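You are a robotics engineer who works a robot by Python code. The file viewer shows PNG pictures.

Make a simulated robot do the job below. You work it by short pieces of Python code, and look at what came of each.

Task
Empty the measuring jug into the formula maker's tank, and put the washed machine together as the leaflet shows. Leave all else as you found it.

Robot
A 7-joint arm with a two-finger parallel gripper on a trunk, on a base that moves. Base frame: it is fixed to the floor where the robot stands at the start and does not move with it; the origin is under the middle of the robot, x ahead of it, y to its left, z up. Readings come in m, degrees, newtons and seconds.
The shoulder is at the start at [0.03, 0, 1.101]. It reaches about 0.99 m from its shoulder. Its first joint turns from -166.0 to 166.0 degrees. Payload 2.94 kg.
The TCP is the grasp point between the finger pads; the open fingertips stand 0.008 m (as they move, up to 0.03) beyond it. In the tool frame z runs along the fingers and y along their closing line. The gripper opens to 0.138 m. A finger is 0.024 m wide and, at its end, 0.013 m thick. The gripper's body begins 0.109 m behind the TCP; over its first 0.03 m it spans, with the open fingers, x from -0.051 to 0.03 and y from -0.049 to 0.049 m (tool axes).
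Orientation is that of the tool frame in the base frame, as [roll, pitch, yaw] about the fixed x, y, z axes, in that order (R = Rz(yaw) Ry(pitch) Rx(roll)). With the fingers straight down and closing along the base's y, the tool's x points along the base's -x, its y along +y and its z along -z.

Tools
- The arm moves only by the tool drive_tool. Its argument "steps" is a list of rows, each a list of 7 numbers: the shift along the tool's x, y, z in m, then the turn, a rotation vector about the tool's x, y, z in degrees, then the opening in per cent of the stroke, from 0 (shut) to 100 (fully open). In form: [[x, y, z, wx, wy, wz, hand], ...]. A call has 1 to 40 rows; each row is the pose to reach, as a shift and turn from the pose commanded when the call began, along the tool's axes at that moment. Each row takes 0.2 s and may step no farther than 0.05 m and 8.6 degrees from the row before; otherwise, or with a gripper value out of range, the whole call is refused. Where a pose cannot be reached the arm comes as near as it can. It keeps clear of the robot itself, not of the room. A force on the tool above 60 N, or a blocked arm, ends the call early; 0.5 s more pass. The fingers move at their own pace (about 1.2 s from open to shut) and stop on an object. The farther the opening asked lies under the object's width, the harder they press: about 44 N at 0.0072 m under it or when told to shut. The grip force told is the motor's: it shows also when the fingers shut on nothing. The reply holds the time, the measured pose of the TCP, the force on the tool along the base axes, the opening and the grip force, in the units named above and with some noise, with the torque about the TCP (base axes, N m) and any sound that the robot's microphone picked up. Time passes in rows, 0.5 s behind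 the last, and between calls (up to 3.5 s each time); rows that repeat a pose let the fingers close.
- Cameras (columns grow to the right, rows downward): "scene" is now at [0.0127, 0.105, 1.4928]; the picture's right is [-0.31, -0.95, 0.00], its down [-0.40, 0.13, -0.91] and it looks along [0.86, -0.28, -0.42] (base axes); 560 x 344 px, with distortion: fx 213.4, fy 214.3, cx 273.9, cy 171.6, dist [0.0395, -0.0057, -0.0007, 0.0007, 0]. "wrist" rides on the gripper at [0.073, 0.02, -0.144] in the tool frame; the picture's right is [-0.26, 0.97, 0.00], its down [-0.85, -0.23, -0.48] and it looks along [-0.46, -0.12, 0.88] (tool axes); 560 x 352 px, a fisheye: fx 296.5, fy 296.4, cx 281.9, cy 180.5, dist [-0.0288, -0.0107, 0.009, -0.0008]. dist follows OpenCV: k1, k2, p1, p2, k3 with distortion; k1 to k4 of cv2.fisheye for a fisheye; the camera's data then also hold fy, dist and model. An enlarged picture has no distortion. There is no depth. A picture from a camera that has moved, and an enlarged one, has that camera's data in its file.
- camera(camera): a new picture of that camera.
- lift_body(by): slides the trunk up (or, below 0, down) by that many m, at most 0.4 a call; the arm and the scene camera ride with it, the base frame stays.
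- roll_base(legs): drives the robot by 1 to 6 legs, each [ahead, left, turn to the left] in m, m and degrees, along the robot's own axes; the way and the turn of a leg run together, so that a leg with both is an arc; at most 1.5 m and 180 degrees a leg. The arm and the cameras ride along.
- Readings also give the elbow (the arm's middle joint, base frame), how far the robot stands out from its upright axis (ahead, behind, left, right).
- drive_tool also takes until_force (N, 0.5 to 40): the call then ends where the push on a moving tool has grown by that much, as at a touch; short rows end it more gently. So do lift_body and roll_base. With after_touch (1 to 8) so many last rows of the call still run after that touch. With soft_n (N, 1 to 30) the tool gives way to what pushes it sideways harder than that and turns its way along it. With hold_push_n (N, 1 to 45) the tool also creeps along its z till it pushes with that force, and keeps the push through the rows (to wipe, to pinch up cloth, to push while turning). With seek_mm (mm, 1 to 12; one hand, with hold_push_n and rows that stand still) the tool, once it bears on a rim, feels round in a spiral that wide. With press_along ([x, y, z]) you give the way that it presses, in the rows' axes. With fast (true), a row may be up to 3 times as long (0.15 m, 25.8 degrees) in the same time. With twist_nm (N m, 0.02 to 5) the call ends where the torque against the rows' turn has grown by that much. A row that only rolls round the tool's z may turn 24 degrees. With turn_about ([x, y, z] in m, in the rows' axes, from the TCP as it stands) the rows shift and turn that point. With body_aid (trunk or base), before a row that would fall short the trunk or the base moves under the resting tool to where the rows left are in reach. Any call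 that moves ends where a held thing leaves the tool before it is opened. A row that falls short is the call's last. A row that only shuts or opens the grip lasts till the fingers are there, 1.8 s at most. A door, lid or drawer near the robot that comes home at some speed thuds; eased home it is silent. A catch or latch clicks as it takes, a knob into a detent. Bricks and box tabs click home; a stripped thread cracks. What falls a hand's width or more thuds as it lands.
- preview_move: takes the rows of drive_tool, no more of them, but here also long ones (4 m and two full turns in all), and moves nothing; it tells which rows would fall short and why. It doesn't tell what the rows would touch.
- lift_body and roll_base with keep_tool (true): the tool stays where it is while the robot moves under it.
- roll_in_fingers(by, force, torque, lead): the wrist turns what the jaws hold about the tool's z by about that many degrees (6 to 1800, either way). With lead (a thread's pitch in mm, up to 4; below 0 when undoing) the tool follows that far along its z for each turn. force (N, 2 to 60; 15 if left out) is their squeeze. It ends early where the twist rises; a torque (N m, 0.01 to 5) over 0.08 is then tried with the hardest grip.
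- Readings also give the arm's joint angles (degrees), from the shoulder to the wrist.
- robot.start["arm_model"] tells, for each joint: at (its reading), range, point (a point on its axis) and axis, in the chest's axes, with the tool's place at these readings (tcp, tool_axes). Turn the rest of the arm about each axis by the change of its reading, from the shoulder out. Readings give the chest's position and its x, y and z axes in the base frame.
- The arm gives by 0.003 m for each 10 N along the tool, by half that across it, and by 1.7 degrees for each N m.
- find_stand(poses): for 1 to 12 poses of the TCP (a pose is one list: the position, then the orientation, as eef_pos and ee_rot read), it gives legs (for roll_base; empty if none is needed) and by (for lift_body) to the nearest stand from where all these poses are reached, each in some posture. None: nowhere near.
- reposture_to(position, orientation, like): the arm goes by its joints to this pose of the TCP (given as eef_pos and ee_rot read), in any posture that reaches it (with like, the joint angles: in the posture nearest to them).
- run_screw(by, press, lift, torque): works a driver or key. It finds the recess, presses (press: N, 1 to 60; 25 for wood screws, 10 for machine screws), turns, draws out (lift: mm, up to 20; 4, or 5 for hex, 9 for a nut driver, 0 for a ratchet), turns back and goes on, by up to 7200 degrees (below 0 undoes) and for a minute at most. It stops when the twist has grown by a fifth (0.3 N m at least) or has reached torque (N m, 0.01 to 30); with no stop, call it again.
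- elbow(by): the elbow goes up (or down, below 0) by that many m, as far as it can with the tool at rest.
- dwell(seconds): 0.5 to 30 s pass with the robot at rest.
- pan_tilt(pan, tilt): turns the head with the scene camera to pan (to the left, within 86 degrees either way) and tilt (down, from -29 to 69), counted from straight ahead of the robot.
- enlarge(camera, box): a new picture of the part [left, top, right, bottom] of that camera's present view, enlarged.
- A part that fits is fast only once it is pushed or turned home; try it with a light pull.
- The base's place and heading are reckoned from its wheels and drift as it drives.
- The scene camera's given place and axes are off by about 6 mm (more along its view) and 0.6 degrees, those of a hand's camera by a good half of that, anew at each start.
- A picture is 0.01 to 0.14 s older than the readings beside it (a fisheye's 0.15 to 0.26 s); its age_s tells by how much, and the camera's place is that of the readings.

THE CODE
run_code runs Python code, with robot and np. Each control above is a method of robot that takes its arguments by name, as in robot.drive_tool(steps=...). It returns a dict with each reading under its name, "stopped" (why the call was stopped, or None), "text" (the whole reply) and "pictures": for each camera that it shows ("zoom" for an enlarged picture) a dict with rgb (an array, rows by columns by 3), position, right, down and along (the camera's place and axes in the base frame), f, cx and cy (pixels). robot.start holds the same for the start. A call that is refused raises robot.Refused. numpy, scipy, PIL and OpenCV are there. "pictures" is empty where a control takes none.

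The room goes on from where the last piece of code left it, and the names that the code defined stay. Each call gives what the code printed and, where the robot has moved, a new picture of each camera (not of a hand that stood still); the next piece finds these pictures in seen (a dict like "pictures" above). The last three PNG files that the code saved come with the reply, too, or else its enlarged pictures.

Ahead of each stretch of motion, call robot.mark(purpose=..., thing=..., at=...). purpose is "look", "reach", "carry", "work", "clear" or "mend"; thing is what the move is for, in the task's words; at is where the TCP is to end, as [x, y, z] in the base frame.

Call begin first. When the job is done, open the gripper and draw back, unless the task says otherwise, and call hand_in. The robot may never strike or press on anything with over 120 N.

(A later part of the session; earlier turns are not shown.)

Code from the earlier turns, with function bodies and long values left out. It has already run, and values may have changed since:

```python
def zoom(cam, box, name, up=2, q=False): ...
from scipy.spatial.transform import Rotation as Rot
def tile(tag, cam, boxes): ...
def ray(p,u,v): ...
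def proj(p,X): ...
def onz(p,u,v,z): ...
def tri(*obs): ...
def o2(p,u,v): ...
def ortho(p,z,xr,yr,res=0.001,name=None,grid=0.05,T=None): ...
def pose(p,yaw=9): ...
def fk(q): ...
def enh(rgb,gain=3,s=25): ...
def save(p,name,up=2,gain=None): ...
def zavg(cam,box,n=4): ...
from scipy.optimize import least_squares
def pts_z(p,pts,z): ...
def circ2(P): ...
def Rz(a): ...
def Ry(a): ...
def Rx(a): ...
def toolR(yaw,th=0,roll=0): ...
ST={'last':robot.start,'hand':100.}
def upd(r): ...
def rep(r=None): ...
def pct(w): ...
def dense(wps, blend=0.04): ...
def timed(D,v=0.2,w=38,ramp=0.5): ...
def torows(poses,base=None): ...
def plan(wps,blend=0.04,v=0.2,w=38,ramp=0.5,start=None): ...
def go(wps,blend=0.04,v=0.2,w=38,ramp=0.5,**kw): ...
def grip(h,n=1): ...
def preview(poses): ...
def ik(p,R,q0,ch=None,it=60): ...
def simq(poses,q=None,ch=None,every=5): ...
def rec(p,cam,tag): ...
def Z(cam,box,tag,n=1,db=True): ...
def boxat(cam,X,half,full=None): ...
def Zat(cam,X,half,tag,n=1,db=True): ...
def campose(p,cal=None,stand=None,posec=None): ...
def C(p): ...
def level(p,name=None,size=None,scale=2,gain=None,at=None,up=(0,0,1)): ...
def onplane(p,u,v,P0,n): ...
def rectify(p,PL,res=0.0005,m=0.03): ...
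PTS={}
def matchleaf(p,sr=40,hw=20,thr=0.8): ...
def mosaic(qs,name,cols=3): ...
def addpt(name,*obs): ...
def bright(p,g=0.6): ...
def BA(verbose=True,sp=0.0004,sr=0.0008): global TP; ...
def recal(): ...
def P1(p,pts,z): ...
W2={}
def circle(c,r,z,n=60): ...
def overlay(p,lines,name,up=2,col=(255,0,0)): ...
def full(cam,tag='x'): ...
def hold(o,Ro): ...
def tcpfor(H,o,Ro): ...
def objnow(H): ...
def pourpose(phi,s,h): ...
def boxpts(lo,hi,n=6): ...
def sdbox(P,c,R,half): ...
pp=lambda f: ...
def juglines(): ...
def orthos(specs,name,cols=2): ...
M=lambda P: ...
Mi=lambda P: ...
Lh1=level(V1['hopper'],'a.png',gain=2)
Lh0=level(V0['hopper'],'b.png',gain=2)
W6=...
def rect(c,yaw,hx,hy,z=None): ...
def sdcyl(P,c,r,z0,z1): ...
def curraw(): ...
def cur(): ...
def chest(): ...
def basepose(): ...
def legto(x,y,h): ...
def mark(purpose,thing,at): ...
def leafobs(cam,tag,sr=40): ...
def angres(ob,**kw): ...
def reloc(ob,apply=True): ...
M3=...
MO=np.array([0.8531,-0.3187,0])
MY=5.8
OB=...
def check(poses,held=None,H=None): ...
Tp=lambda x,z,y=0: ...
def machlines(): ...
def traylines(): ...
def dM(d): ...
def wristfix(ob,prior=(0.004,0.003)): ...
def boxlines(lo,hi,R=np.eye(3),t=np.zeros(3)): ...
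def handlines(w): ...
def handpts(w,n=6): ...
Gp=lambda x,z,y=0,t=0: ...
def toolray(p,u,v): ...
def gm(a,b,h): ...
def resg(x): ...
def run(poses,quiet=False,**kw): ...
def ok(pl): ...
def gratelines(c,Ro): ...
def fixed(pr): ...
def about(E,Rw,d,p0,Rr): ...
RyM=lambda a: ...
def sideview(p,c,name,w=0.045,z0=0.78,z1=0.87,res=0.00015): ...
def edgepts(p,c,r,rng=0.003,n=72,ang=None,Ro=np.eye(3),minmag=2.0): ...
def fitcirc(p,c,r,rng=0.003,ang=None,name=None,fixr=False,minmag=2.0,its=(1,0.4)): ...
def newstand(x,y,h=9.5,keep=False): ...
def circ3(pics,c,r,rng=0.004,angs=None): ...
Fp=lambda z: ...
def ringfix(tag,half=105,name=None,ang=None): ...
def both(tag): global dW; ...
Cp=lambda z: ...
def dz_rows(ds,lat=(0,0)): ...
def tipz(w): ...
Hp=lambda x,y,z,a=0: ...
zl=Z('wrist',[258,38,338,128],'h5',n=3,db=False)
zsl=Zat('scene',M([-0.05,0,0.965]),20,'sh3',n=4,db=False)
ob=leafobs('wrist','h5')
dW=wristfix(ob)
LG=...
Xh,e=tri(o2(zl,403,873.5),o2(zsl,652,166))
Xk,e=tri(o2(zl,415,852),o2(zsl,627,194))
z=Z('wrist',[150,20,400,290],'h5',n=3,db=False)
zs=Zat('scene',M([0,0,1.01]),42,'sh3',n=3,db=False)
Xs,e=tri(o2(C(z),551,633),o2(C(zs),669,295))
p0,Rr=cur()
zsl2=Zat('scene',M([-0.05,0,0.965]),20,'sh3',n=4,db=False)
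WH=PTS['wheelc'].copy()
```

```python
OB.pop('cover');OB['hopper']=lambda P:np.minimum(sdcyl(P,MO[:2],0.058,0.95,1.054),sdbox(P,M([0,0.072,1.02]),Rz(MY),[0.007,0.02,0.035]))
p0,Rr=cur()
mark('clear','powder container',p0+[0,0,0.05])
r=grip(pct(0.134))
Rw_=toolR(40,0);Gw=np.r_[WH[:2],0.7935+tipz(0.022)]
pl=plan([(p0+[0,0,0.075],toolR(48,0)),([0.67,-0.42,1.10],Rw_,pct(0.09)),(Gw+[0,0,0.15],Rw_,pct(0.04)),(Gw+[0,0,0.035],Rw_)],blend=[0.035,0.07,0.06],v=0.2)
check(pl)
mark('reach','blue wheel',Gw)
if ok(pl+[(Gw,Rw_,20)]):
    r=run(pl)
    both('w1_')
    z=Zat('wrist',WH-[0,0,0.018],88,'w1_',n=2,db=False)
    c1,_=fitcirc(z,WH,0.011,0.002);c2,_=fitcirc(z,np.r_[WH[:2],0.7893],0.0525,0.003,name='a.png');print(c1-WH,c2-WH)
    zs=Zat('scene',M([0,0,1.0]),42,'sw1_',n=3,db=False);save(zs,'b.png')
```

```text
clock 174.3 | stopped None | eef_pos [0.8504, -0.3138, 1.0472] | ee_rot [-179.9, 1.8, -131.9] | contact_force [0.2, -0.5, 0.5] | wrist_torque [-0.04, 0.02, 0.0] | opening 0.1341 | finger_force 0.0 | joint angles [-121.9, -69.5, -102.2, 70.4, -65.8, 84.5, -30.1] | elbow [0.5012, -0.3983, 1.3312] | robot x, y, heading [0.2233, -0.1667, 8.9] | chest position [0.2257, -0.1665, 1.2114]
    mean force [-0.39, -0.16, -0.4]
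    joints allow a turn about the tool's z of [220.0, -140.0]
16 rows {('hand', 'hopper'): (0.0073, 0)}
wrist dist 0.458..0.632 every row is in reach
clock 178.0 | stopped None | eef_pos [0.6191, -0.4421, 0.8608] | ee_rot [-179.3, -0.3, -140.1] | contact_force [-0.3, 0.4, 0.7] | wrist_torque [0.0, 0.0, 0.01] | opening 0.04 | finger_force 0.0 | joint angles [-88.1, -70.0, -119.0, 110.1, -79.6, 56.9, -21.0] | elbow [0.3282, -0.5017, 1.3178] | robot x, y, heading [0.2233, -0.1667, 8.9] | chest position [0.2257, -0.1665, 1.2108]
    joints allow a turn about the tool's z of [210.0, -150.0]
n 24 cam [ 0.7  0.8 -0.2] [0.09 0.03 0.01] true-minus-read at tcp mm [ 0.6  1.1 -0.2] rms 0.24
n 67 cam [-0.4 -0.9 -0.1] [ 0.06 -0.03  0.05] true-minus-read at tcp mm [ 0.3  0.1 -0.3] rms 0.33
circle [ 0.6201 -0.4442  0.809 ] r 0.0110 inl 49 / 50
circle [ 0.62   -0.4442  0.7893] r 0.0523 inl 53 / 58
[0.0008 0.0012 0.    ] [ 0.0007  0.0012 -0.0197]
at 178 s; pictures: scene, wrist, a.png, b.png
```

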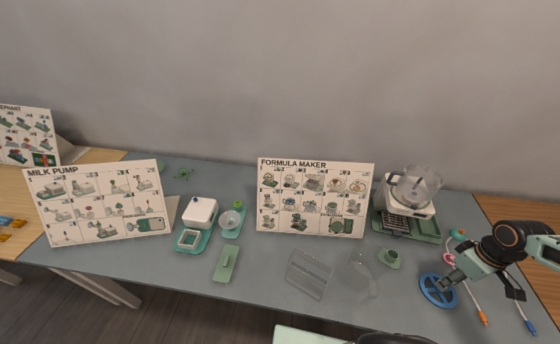

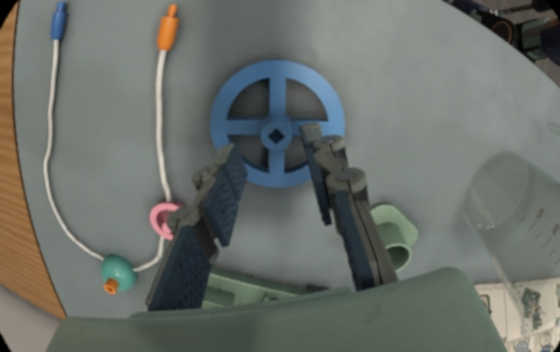

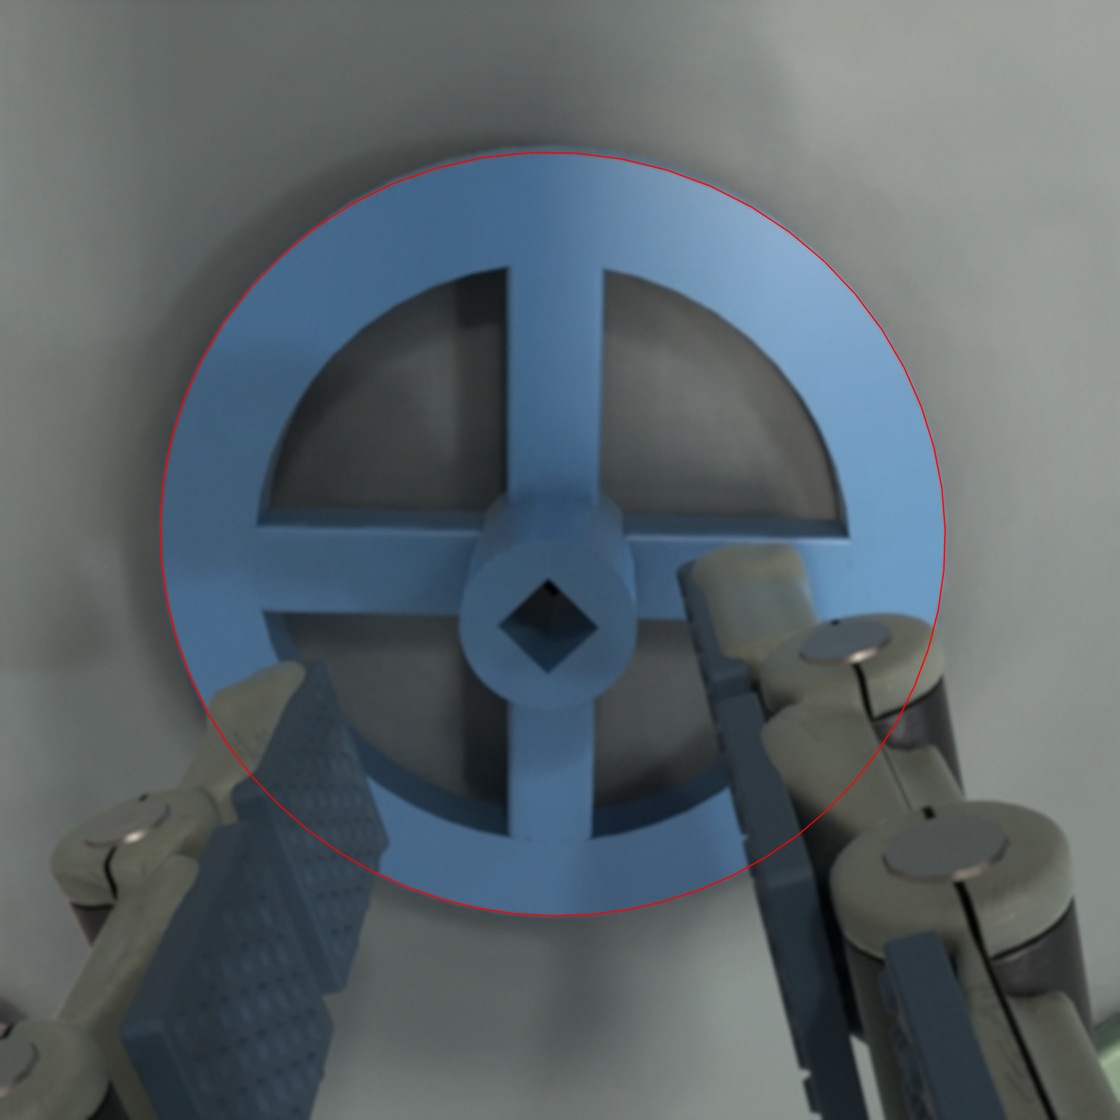

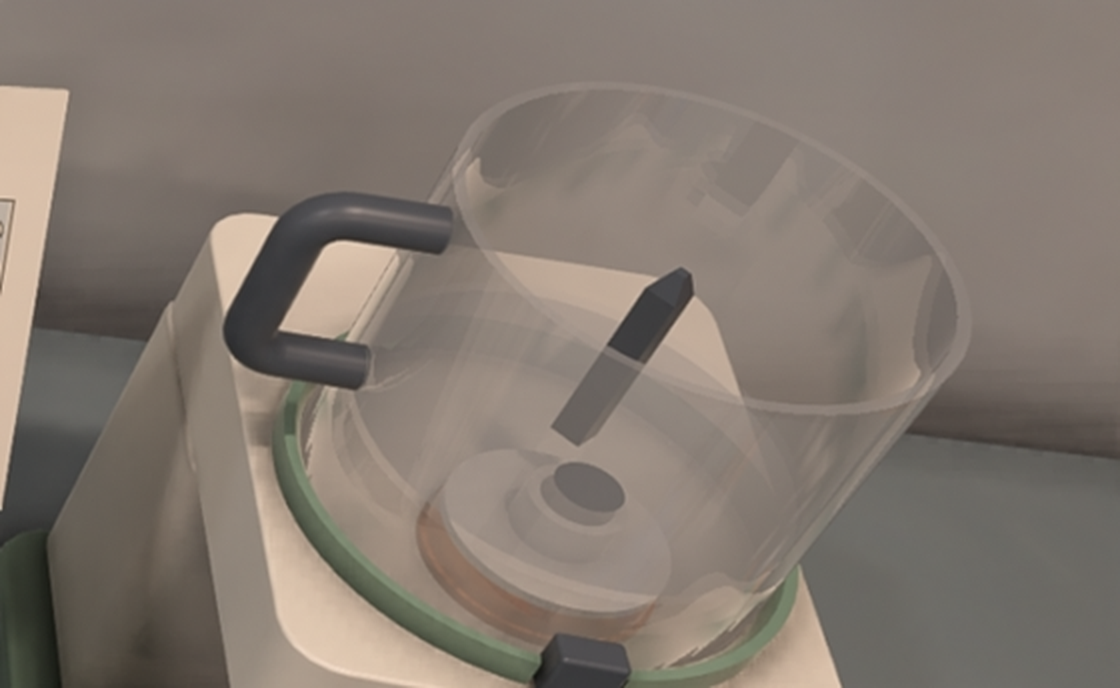

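```python
import inspect
print(cur(), c1, dW)
```

```text
(array([ 0.6214, -0.4452,  0.8608]), array([[-0.7666, -0.6421,  0.0038],
       [-0.6421,  0.7665, -0.0127],
       [ 0.0052, -0.0122, -0.9999]])) [ 0.6201 -0.4442  0.809 ] [ 0.0006  0.0011 -0.0002]
at 178 s; pictures: none, as the robot has not moved
```

```python
a=full('wrist');b=full('scene');save(a,'a.png');save(b,'b.png')
```

```text
at 178 s; pictures: a.png, b.png
```

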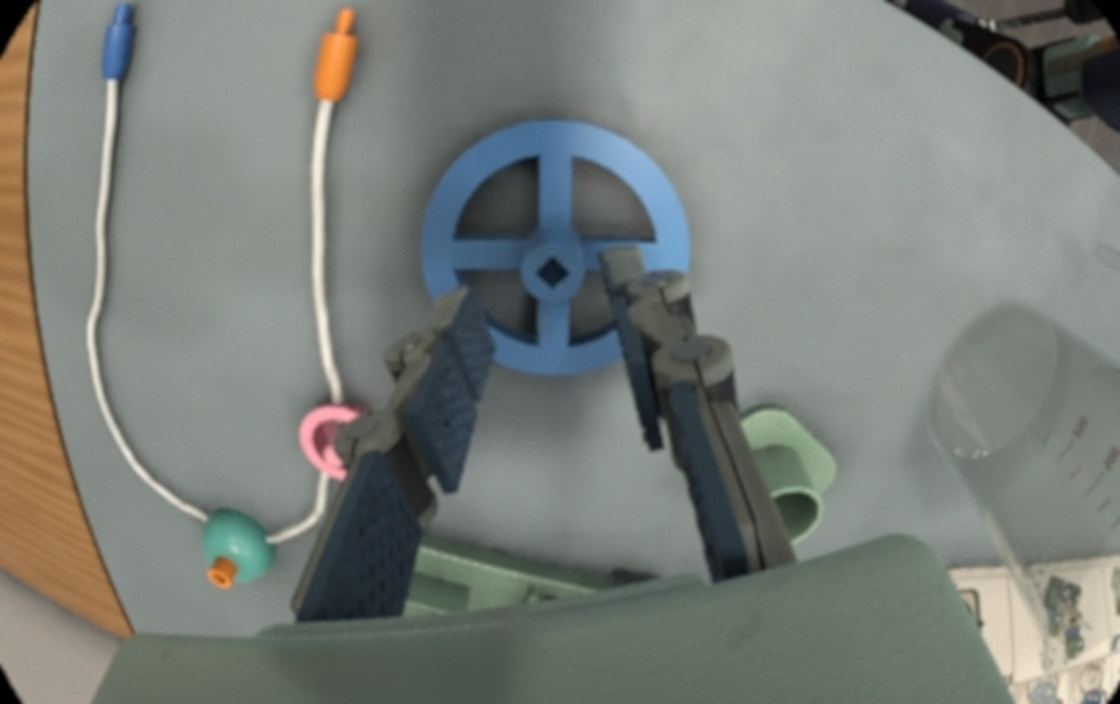

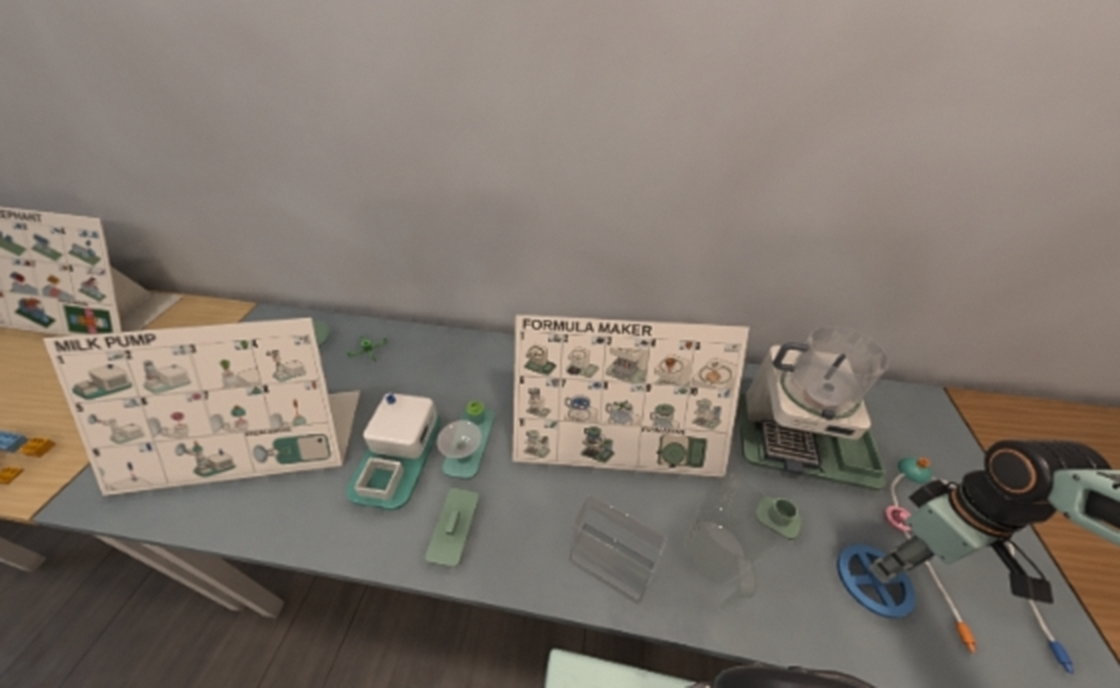

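```python
Gw=np.r_[c1[:2],0.7945+tipz(0.022)];print(Gw)
mark('reach','blue wheel',Gw)
r=go([(Gw-dW,Rw_,pct(0.036))],v=0.07)
r=grip(pct(0.014))
print(cur())
```

```text
[ 0.6201 -0.4442  0.8258]
clock 179.3 | stopped None | eef_pos [0.6177, -0.4435, 0.8257] | ee_rot [-179.9, -0.3, -139.9] | contact_force [0.2, -0.3, -0.4] | wrist_torque [0.02, 0.01, 0.01] | opening 0.036 | finger_force 0.1 | joint angles [-89.4, -73.4, -122.2, 108.4, -82.5, 55.1, -20.7] | elbow [0.3336, -0.5073, 1.2978] | robot x, y, heading [0.2233, -0.1667, 8.9] | chest position [0.2257, -0.1665, 1.2108]
    joints allow a turn about the tool's z of [200.0, -150.0]
clock 180.5 | stopped None | eef_pos [0.6177, -0.4435, 0.8254] | ee_rot [179.7, 0.0, -140.0] | contact_force [0.2, -0.7, 0.4] | wrist_torque [-0.01, 0.02, 0.01] | opening 0.0219 | finger_force 43.0 | joint angles [-89.3, -73.6, -122.0, 107.9, -81.8, 55.4, -21.5] | elbow [0.3306, -0.5055, 1.2947] | robot x, y, heading [0.2233, -0.1667, 8.9] | chest position [0.2257, -0.1666, 1.2108]
    mean force [-0.18, 0.13, 0.02]
    joints allow a turn about the tool's z of [200.0, -150.0]
(array([ 0.62  , -0.4466,  0.8254]), array([[-0.7655, -0.6434, -0.0034],
       [-0.6434,  0.7655,  0.004 ],
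       [ 0.    ,  0.0052, -1.    ]]))
at 181 s; pictures: scene, wrist
```

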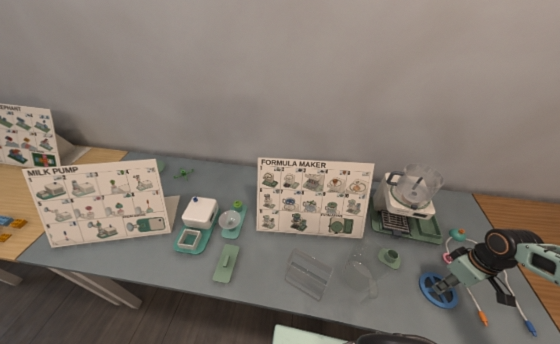

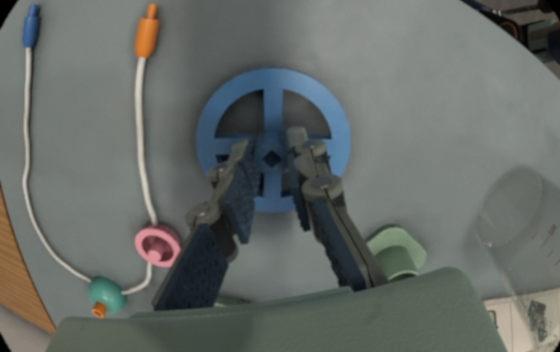

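```python
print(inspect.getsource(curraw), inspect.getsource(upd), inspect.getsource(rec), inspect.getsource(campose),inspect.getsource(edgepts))
pw=Zat('wrist',[c1[0],c1[1],0.79],95,'wg',2,db=False)
ph=Zat('wrist',[c1[0],c1[1],0.809],30,'wg',3,db=False)
cw,rw=fitcirc(pw,[c1[0],c1[1],0.7893],0.0525,0.004,name='a.png')
ch,rh=fitcirc(ph,[cw[0],cw[1],0.809],0.011,0.002,minmag=0.5)
sq=[ch+Rz(-21.7)@np.array([a,b,0])*0.0044 for a,b in [(1,1),(1,-1),(-1,-1),(-1,1),(1,1)]]
overlay(ph,[circle(ch,rh,ch[2]),sq],'b.png')
```

```text
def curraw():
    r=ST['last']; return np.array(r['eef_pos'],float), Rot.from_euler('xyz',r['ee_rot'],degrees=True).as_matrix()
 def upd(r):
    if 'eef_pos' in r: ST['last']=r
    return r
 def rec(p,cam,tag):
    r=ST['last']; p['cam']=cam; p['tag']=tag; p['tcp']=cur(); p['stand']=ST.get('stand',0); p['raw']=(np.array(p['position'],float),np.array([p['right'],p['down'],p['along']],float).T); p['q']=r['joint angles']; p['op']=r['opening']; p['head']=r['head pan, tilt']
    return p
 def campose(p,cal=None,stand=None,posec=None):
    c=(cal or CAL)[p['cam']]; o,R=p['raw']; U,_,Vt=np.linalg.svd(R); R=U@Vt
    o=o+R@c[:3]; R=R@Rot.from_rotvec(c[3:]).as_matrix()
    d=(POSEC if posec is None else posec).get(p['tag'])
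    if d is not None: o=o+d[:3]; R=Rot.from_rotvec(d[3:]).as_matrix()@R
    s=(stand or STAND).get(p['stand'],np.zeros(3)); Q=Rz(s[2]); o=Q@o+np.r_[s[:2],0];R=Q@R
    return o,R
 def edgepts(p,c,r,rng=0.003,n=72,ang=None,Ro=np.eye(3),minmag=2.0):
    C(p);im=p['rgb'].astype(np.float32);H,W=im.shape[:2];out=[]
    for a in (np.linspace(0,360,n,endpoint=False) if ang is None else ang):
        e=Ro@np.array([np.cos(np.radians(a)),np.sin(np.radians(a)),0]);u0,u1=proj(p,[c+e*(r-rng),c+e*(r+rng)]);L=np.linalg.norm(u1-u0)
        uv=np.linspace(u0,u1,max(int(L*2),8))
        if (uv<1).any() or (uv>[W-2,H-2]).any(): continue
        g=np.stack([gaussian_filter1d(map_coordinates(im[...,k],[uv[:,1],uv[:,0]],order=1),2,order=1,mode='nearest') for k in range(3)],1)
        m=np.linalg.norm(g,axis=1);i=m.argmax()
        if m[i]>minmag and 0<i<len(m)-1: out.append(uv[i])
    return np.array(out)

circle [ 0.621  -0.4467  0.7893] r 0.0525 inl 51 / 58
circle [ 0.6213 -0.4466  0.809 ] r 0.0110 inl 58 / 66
at 181 s; pictures: a.png, b.png
```

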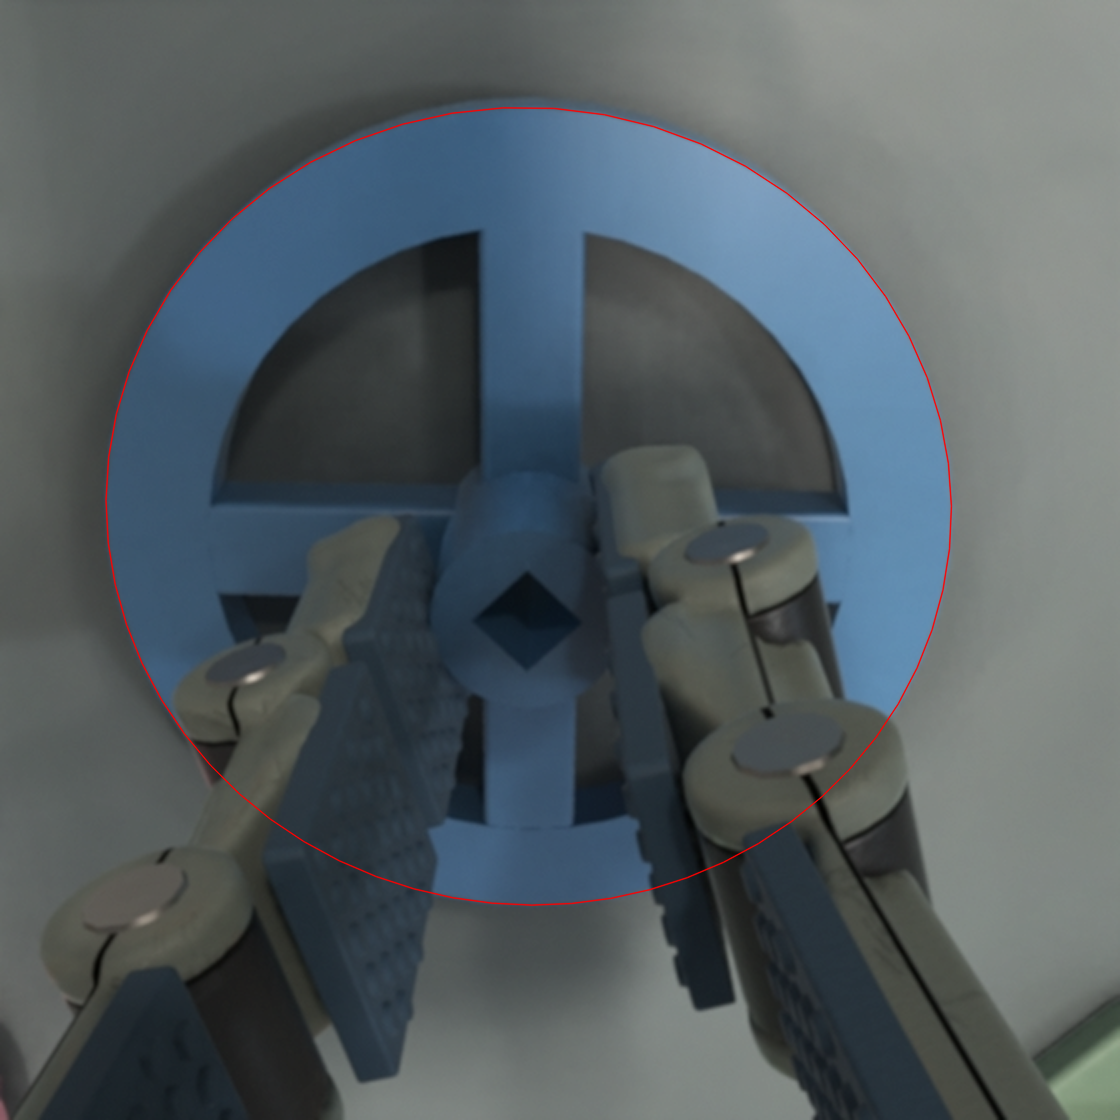

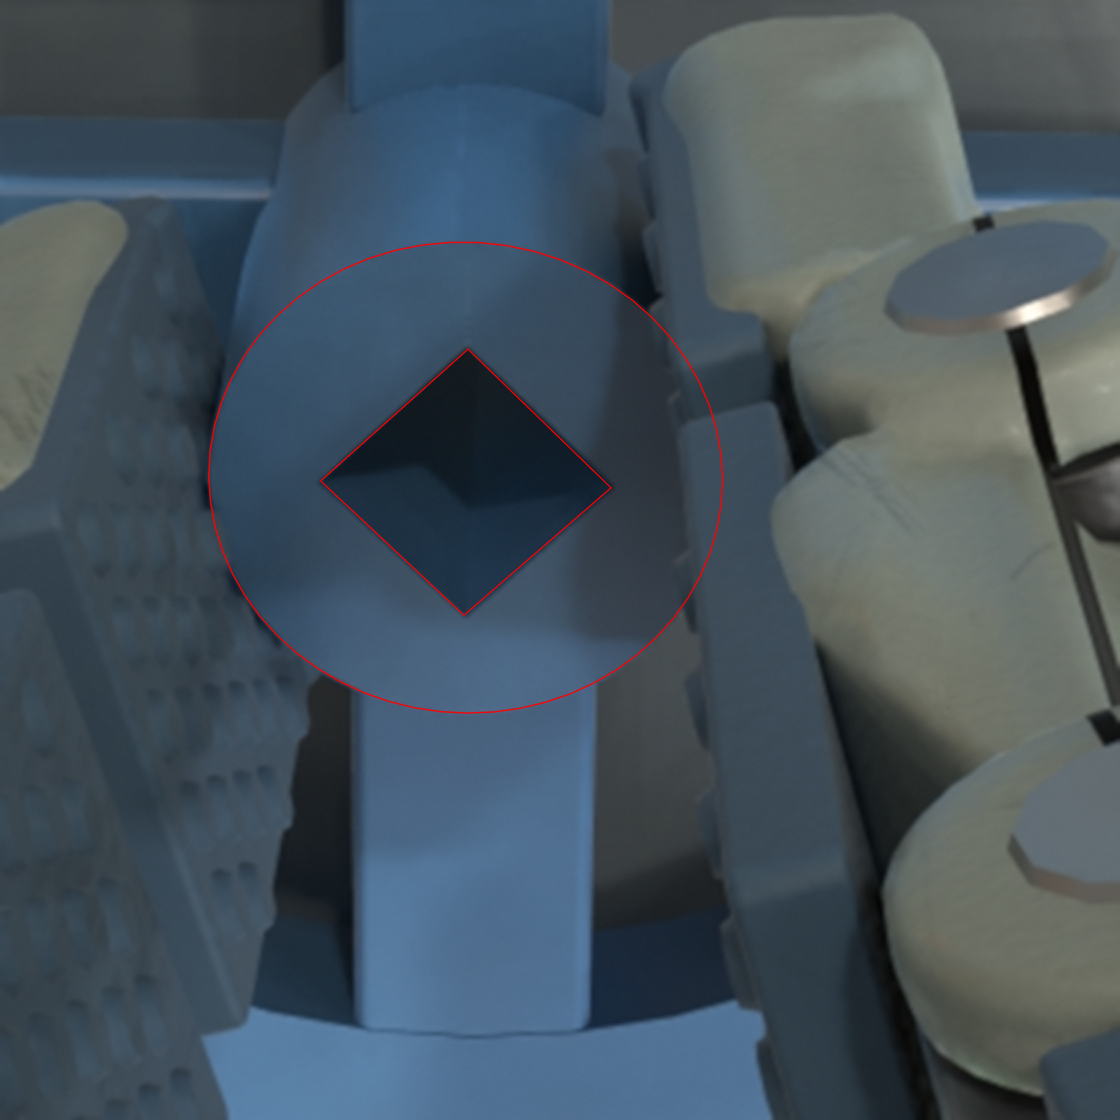

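```python
Hw=hold([0.6212,-0.4466,0.7793],Rz(-21.7))
wheelpts=np.concatenate([circle((0,0),0.0525,z,24) for z in (0,0.01)])
HC=M([-0.001,0.0004,0])[:2] if True else None
print(HC)
Rt=Rz(MY+45-90)
pa,Ra=fixed(tcpfor(Hw,np.r_[HC,1.062],Rt))
p0,R0c=cur()
wps=[(p0+[0,0,0.05],R0c),(p0+[0.04,0.02,0.20],None),(pa+[-0.11,-0.06,0.03],Ra),(pa+[0,0,0.025],Ra),(pa,Ra)]
from scipy.spatial.transform import Slerp
def mid(Ra,Rb,t): return Slerp([0,1],Rot.from_matrix([Ra,Rb]))(t).as_matrix()
wps[1]=(wps[1][0],mid(R0c,Ra,0.5))
pl=plan(wps,blend=0.06,v=0.2)
check(pl,wheelpts,Hw);print(ok(pl));print(OB.keys())
```

```text
[ 0.8521 -0.3184]
15 rows {('part', 'hopper'): (0.0072, 14), ('hand', 'hopper'): (0.0227, 14)}
wrist dist 0.465..0.638 every row is in reach
True
dict_keys(['head', 'funnel', 'jug', 'tank', 'leaf', 'valve', 'pump', 'pleaf', 'wall', 'hopper'])
at 181 s; pictures: scene, wrist
```

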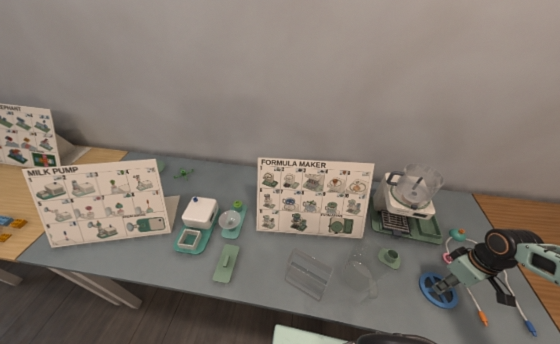

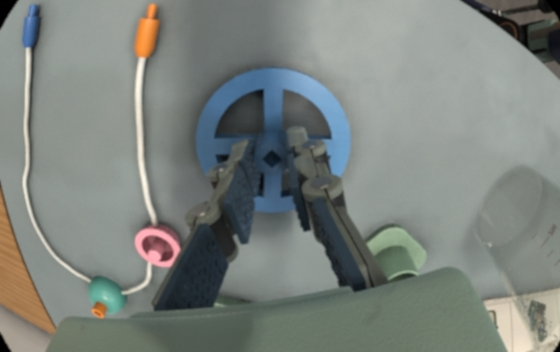

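```python
mark('carry','blue wheel',pa+[0,0,-0.08])
r=run(pl)
both('w1')
o,Ro=objnow(Hw);print(o+dW,Rot.from_matrix(Ro).as_euler('xyz',degrees=True))
pw=Zat('wrist',o+dW+[0,0,0.005],105,'w1',2,db=False)
ps=Zat('scene',np.r_[HC,1.04],32,'sw1',3,db=False)
L=[circle(HC,0.058,1.053),circle(HC,0.0547,1.053),circle(o+dW,0.0525,o[2]+dW[2]+0.01),[np.r_[HC,0.982],np.r_[HC,1.043]]]
overlay(pw,L,'a.png');overlay(ps,L,'b.png')
```

```text
clock 183.9 | stopped None | eef_pos [0.8468, -0.3134, 1.1077] | ee_rot [-180.0, 0.3, -157.2] | contact_force [-0.4, 0.3, 0.3] | wrist_torque [-0.02, 0.04, -0.01] | opening 0.0219 | finger_force 42.5 | joint angles [-125.1, -59.9, -109.4, 66.0, -54.9, 86.5, -9.2] | elbow [0.4961, -0.368, 1.3786] | robot x, y, heading [0.2233, -0.1667, 8.9] | chest position [0.2258, -0.1666, 1.2108]
    joints allow a turn about the tool's z of [190.0, -170.0]
n 121 cam [1.  1.4 2.6] [ 0.   -0.   -0.08] true-minus-read at tcp mm [1.  1.3 2.6] rms 0.34
n 66 cam [-0.2 -0.7  0.2] [ 0.05 -0.    0.03] true-minus-read at tcp mm [ 0.   0.1 -0.1] rms 0.33
[ 0.8515 -0.3155  1.0642] [  0.1223  -0.4063 -38.9012]
at 184 s; pictures: scene, wrist, a.png, b.png
```

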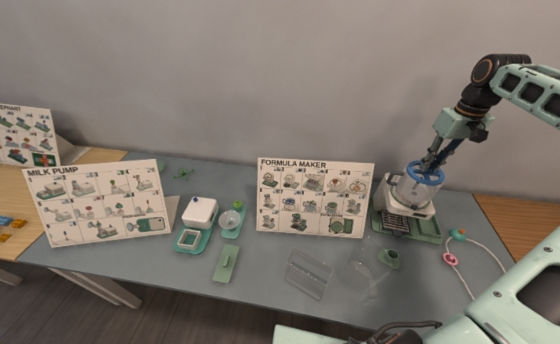

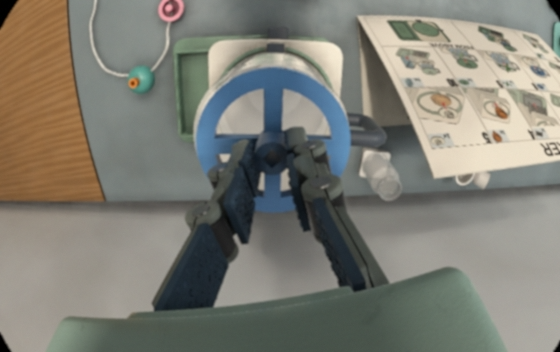

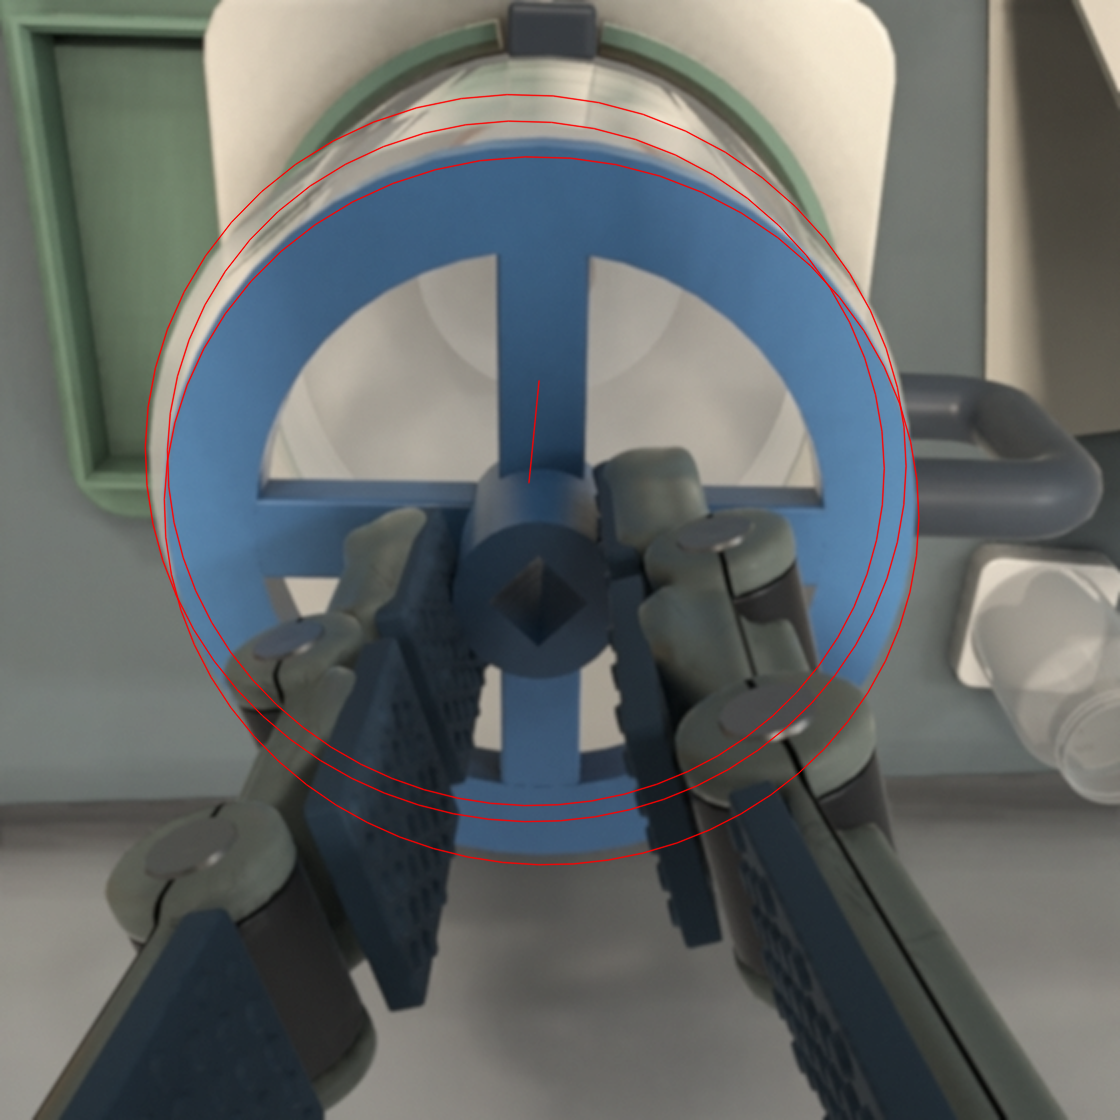

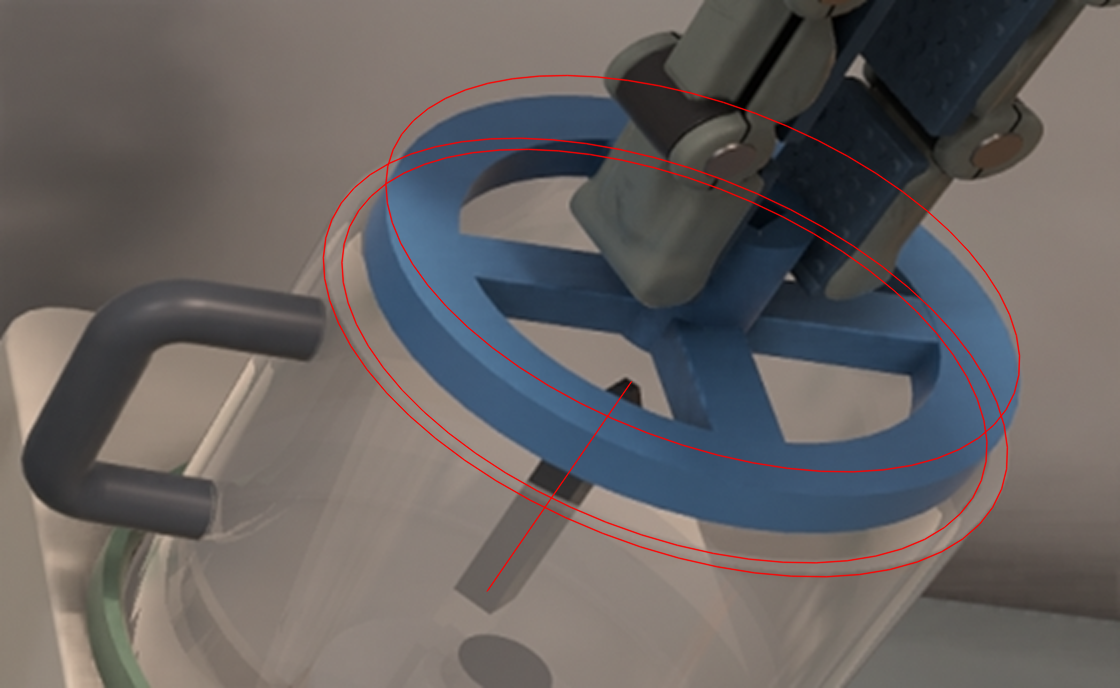

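```python
cs,rs=fitcirc(ps,[o[0]+dW[0],o[1]+dW[1],1.0705],0.0525,0.004,ang=np.r_[np.linspace(-115,-40,25),np.linspace(20,85,25)],name='b.png',minmag=1)
cww,_=fitcirc(pw,o+dW+[0,0,0.01],0.0525,0.002)
X,e=tri((ps,*proj(ps,cs)[0]),(pw,*proj(pw,cww)[0]));print(X,e)
cb,rb=fitcirc(ps,[X[0],X[1],X[2]-0.01],0.0525,0.004,ang=np.linspace(90,240,50),name='c.png',minmag=1)
overlay(pw,machlines(),'a.png')
```

```text
circle [ 0.8502 -0.3172  1.0705] r 0.0525 inl 43 / 49
circle [ 0.85   -0.3159  1.0742] r 0.0521 inl 56 / 62
[ 0.8509 -0.3166  1.0706] [0.0009, 0.0009]
circle [ 0.8491 -0.3167  1.0606] r 0.0522 inl 50 / 50
at 184 s; pictures: b.png, c.png, a.png
```

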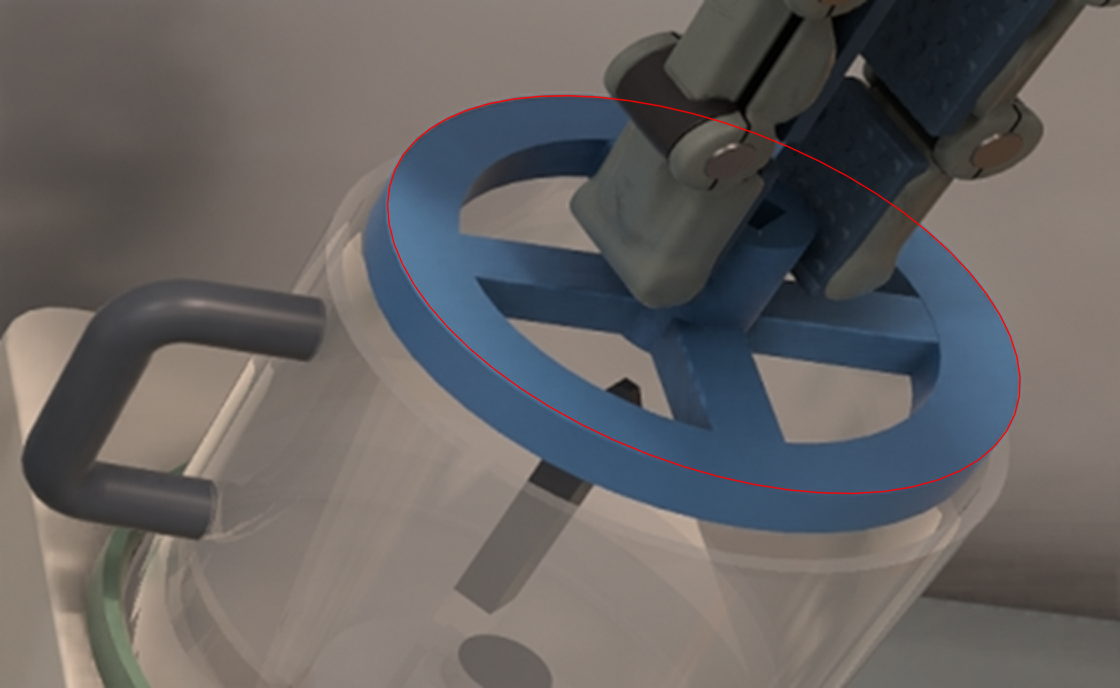

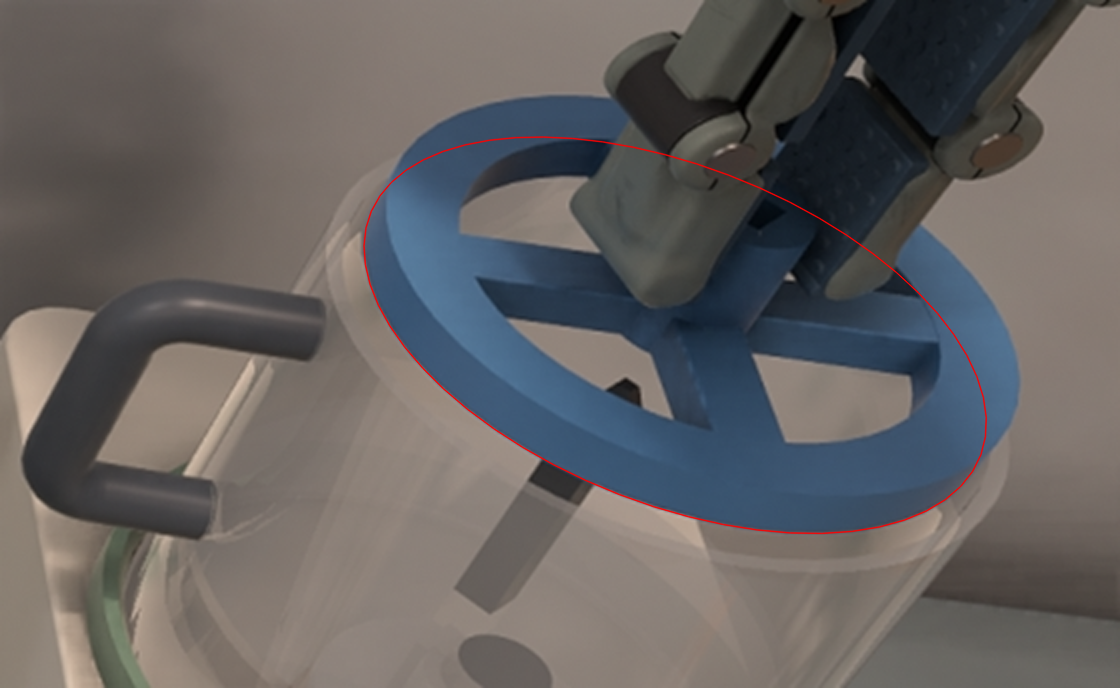

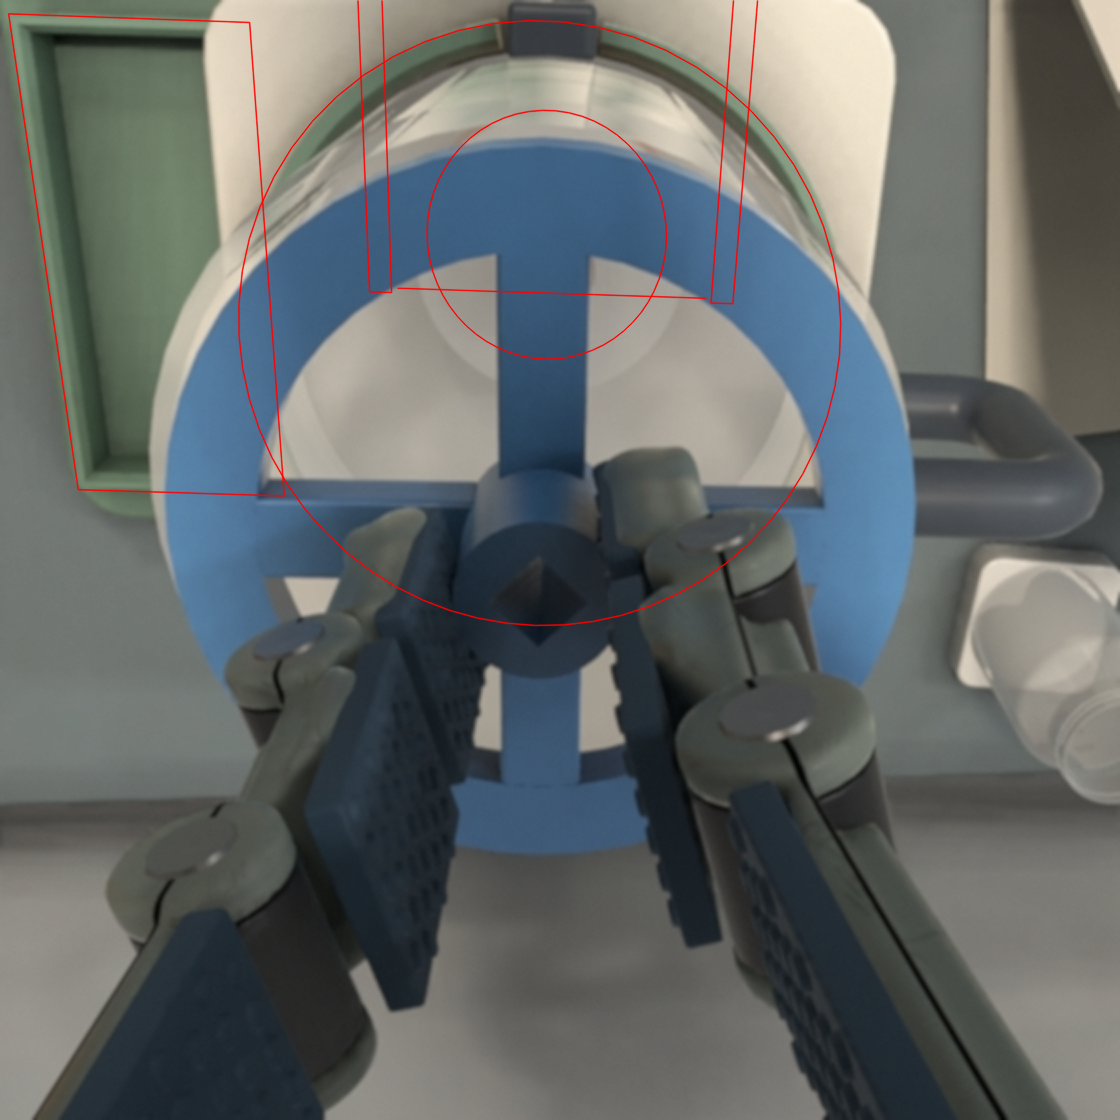

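```python
def poseres(items,o,Ro):
    out=[]
    for p,uv,r,z in items:
        C(p);n=Ro[:,2];c=o+n*z
        P0=P1(p,uv,0.0);d=P0-p['position'];t=((c-p['position'])@n)/(d@n);X=p['position']+d*t[:,None]
        out.append(np.linalg.norm(X-c,axis=1)-r)
    return out
def posefit(specs,o,Ro,rngs=(0.003,0.001),minmag=0.7):
    o=np.array(o,float)
    for rng in rngs:
        items=[(p,edgepts(p,o+Ro[:,2]*z,r,min(rng,r/4),ang=ang,Ro=Ro,minmag=minmag),r,z) for p,r,z,ang in specs]
        items=[i for i in items if len(i[1])]
        s=least_squares(lambda x:np.concatenate(poseres(items,o+x[:3],Rot.from_rotvec([x[3],x[4],0]).as_matrix()@Ro))/0.0002,np.zeros(5),x_scale=[.001]*3+[.02]*2,loss='cauchy')
        o=o+s.x[:3];Ro=Rot.from_rotvec([s.x[3],s.x[4],0]).as_matrix()@Ro
    print('pose',o,'axis',Ro[:,2],'med mm',[round(float(np.median(x))*1000,2) for x in poseres(items,o,Ro)],[len(i[1]) for i in items])
    return o,Ro
ph=Zat('wrist',X+[0,0,0.02],30,'w1',3,db=False)
ow,Row=posefit([(pw,0.0525,0.01,None),(ph,0.011,0.0297,None),(ps,0.0525,0.01,np.r_[np.linspace(-115,-40,25),np.linspace(20,85,25)]),(ps,0.0525,0.0,np.linspace(90,240,50))],X-[0,0,0.01],np.eye(3))
ow2,Row2=posefit([(pw,0.0525,0.01,None),(ph,0.011,0.0297,None)],X-[0,0,0.01],np.eye(3))
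ow3,Row3=posefit([(ps,0.0525,0.01,np.r_[np.linspace(-115,-40,25),np.linspace(20,85,25)]),(ps,0.0525,0.0,np.linspace(90,240,50))],X-[0,0,0.01],np.eye(3))
def circ(o,Ro,r,z,n=60): return o+circle((0,0),r,z)@Ro.T
sq=lambda o,Ro,yaw,z,h=0.0044:[o+Ro@(Rz(yaw)@np.array([a*h,b*h,z])) for a,b in [(1,1),(1,-1),(-1,-1),(-1,1),(1,1)]]
overlay(ph,[circ(ow,Row,0.011,0.0297),sq(ow,Row,-38.9,0.0297)],'a.png')
overlay(ps,[circ(ow,Row,0.0525,0.01),circ(ow,Row,0.0525,0.0),sq(ow,Row,-38.9,0.0297),sq(np.r_[HC,0.982],np.eye(3),50.8,0,0.004)],'b.png')
print(cur()[1][:,2])
```

```text
pose [ 0.8505 -0.3173  1.0601] axis [-0.0081  0.0041  1.    ] med mm [0.19, -0.11, 0.01, 0.02] [55, 46, 48, 50]
pose [ 0.8506 -0.3159  1.0627] axis [-0.0015  0.0052  1.    ] med mm [-0.02, 0.01] [69, 66]
pose [ 0.8503 -0.3172  1.0602] axis [-0.0065  0.0041  1.    ] med mm [-0.01, 0.0] [48, 50]
[ 0.0048  0.002  -1.    ]
at 184 s; pictures: a.png, b.png
```

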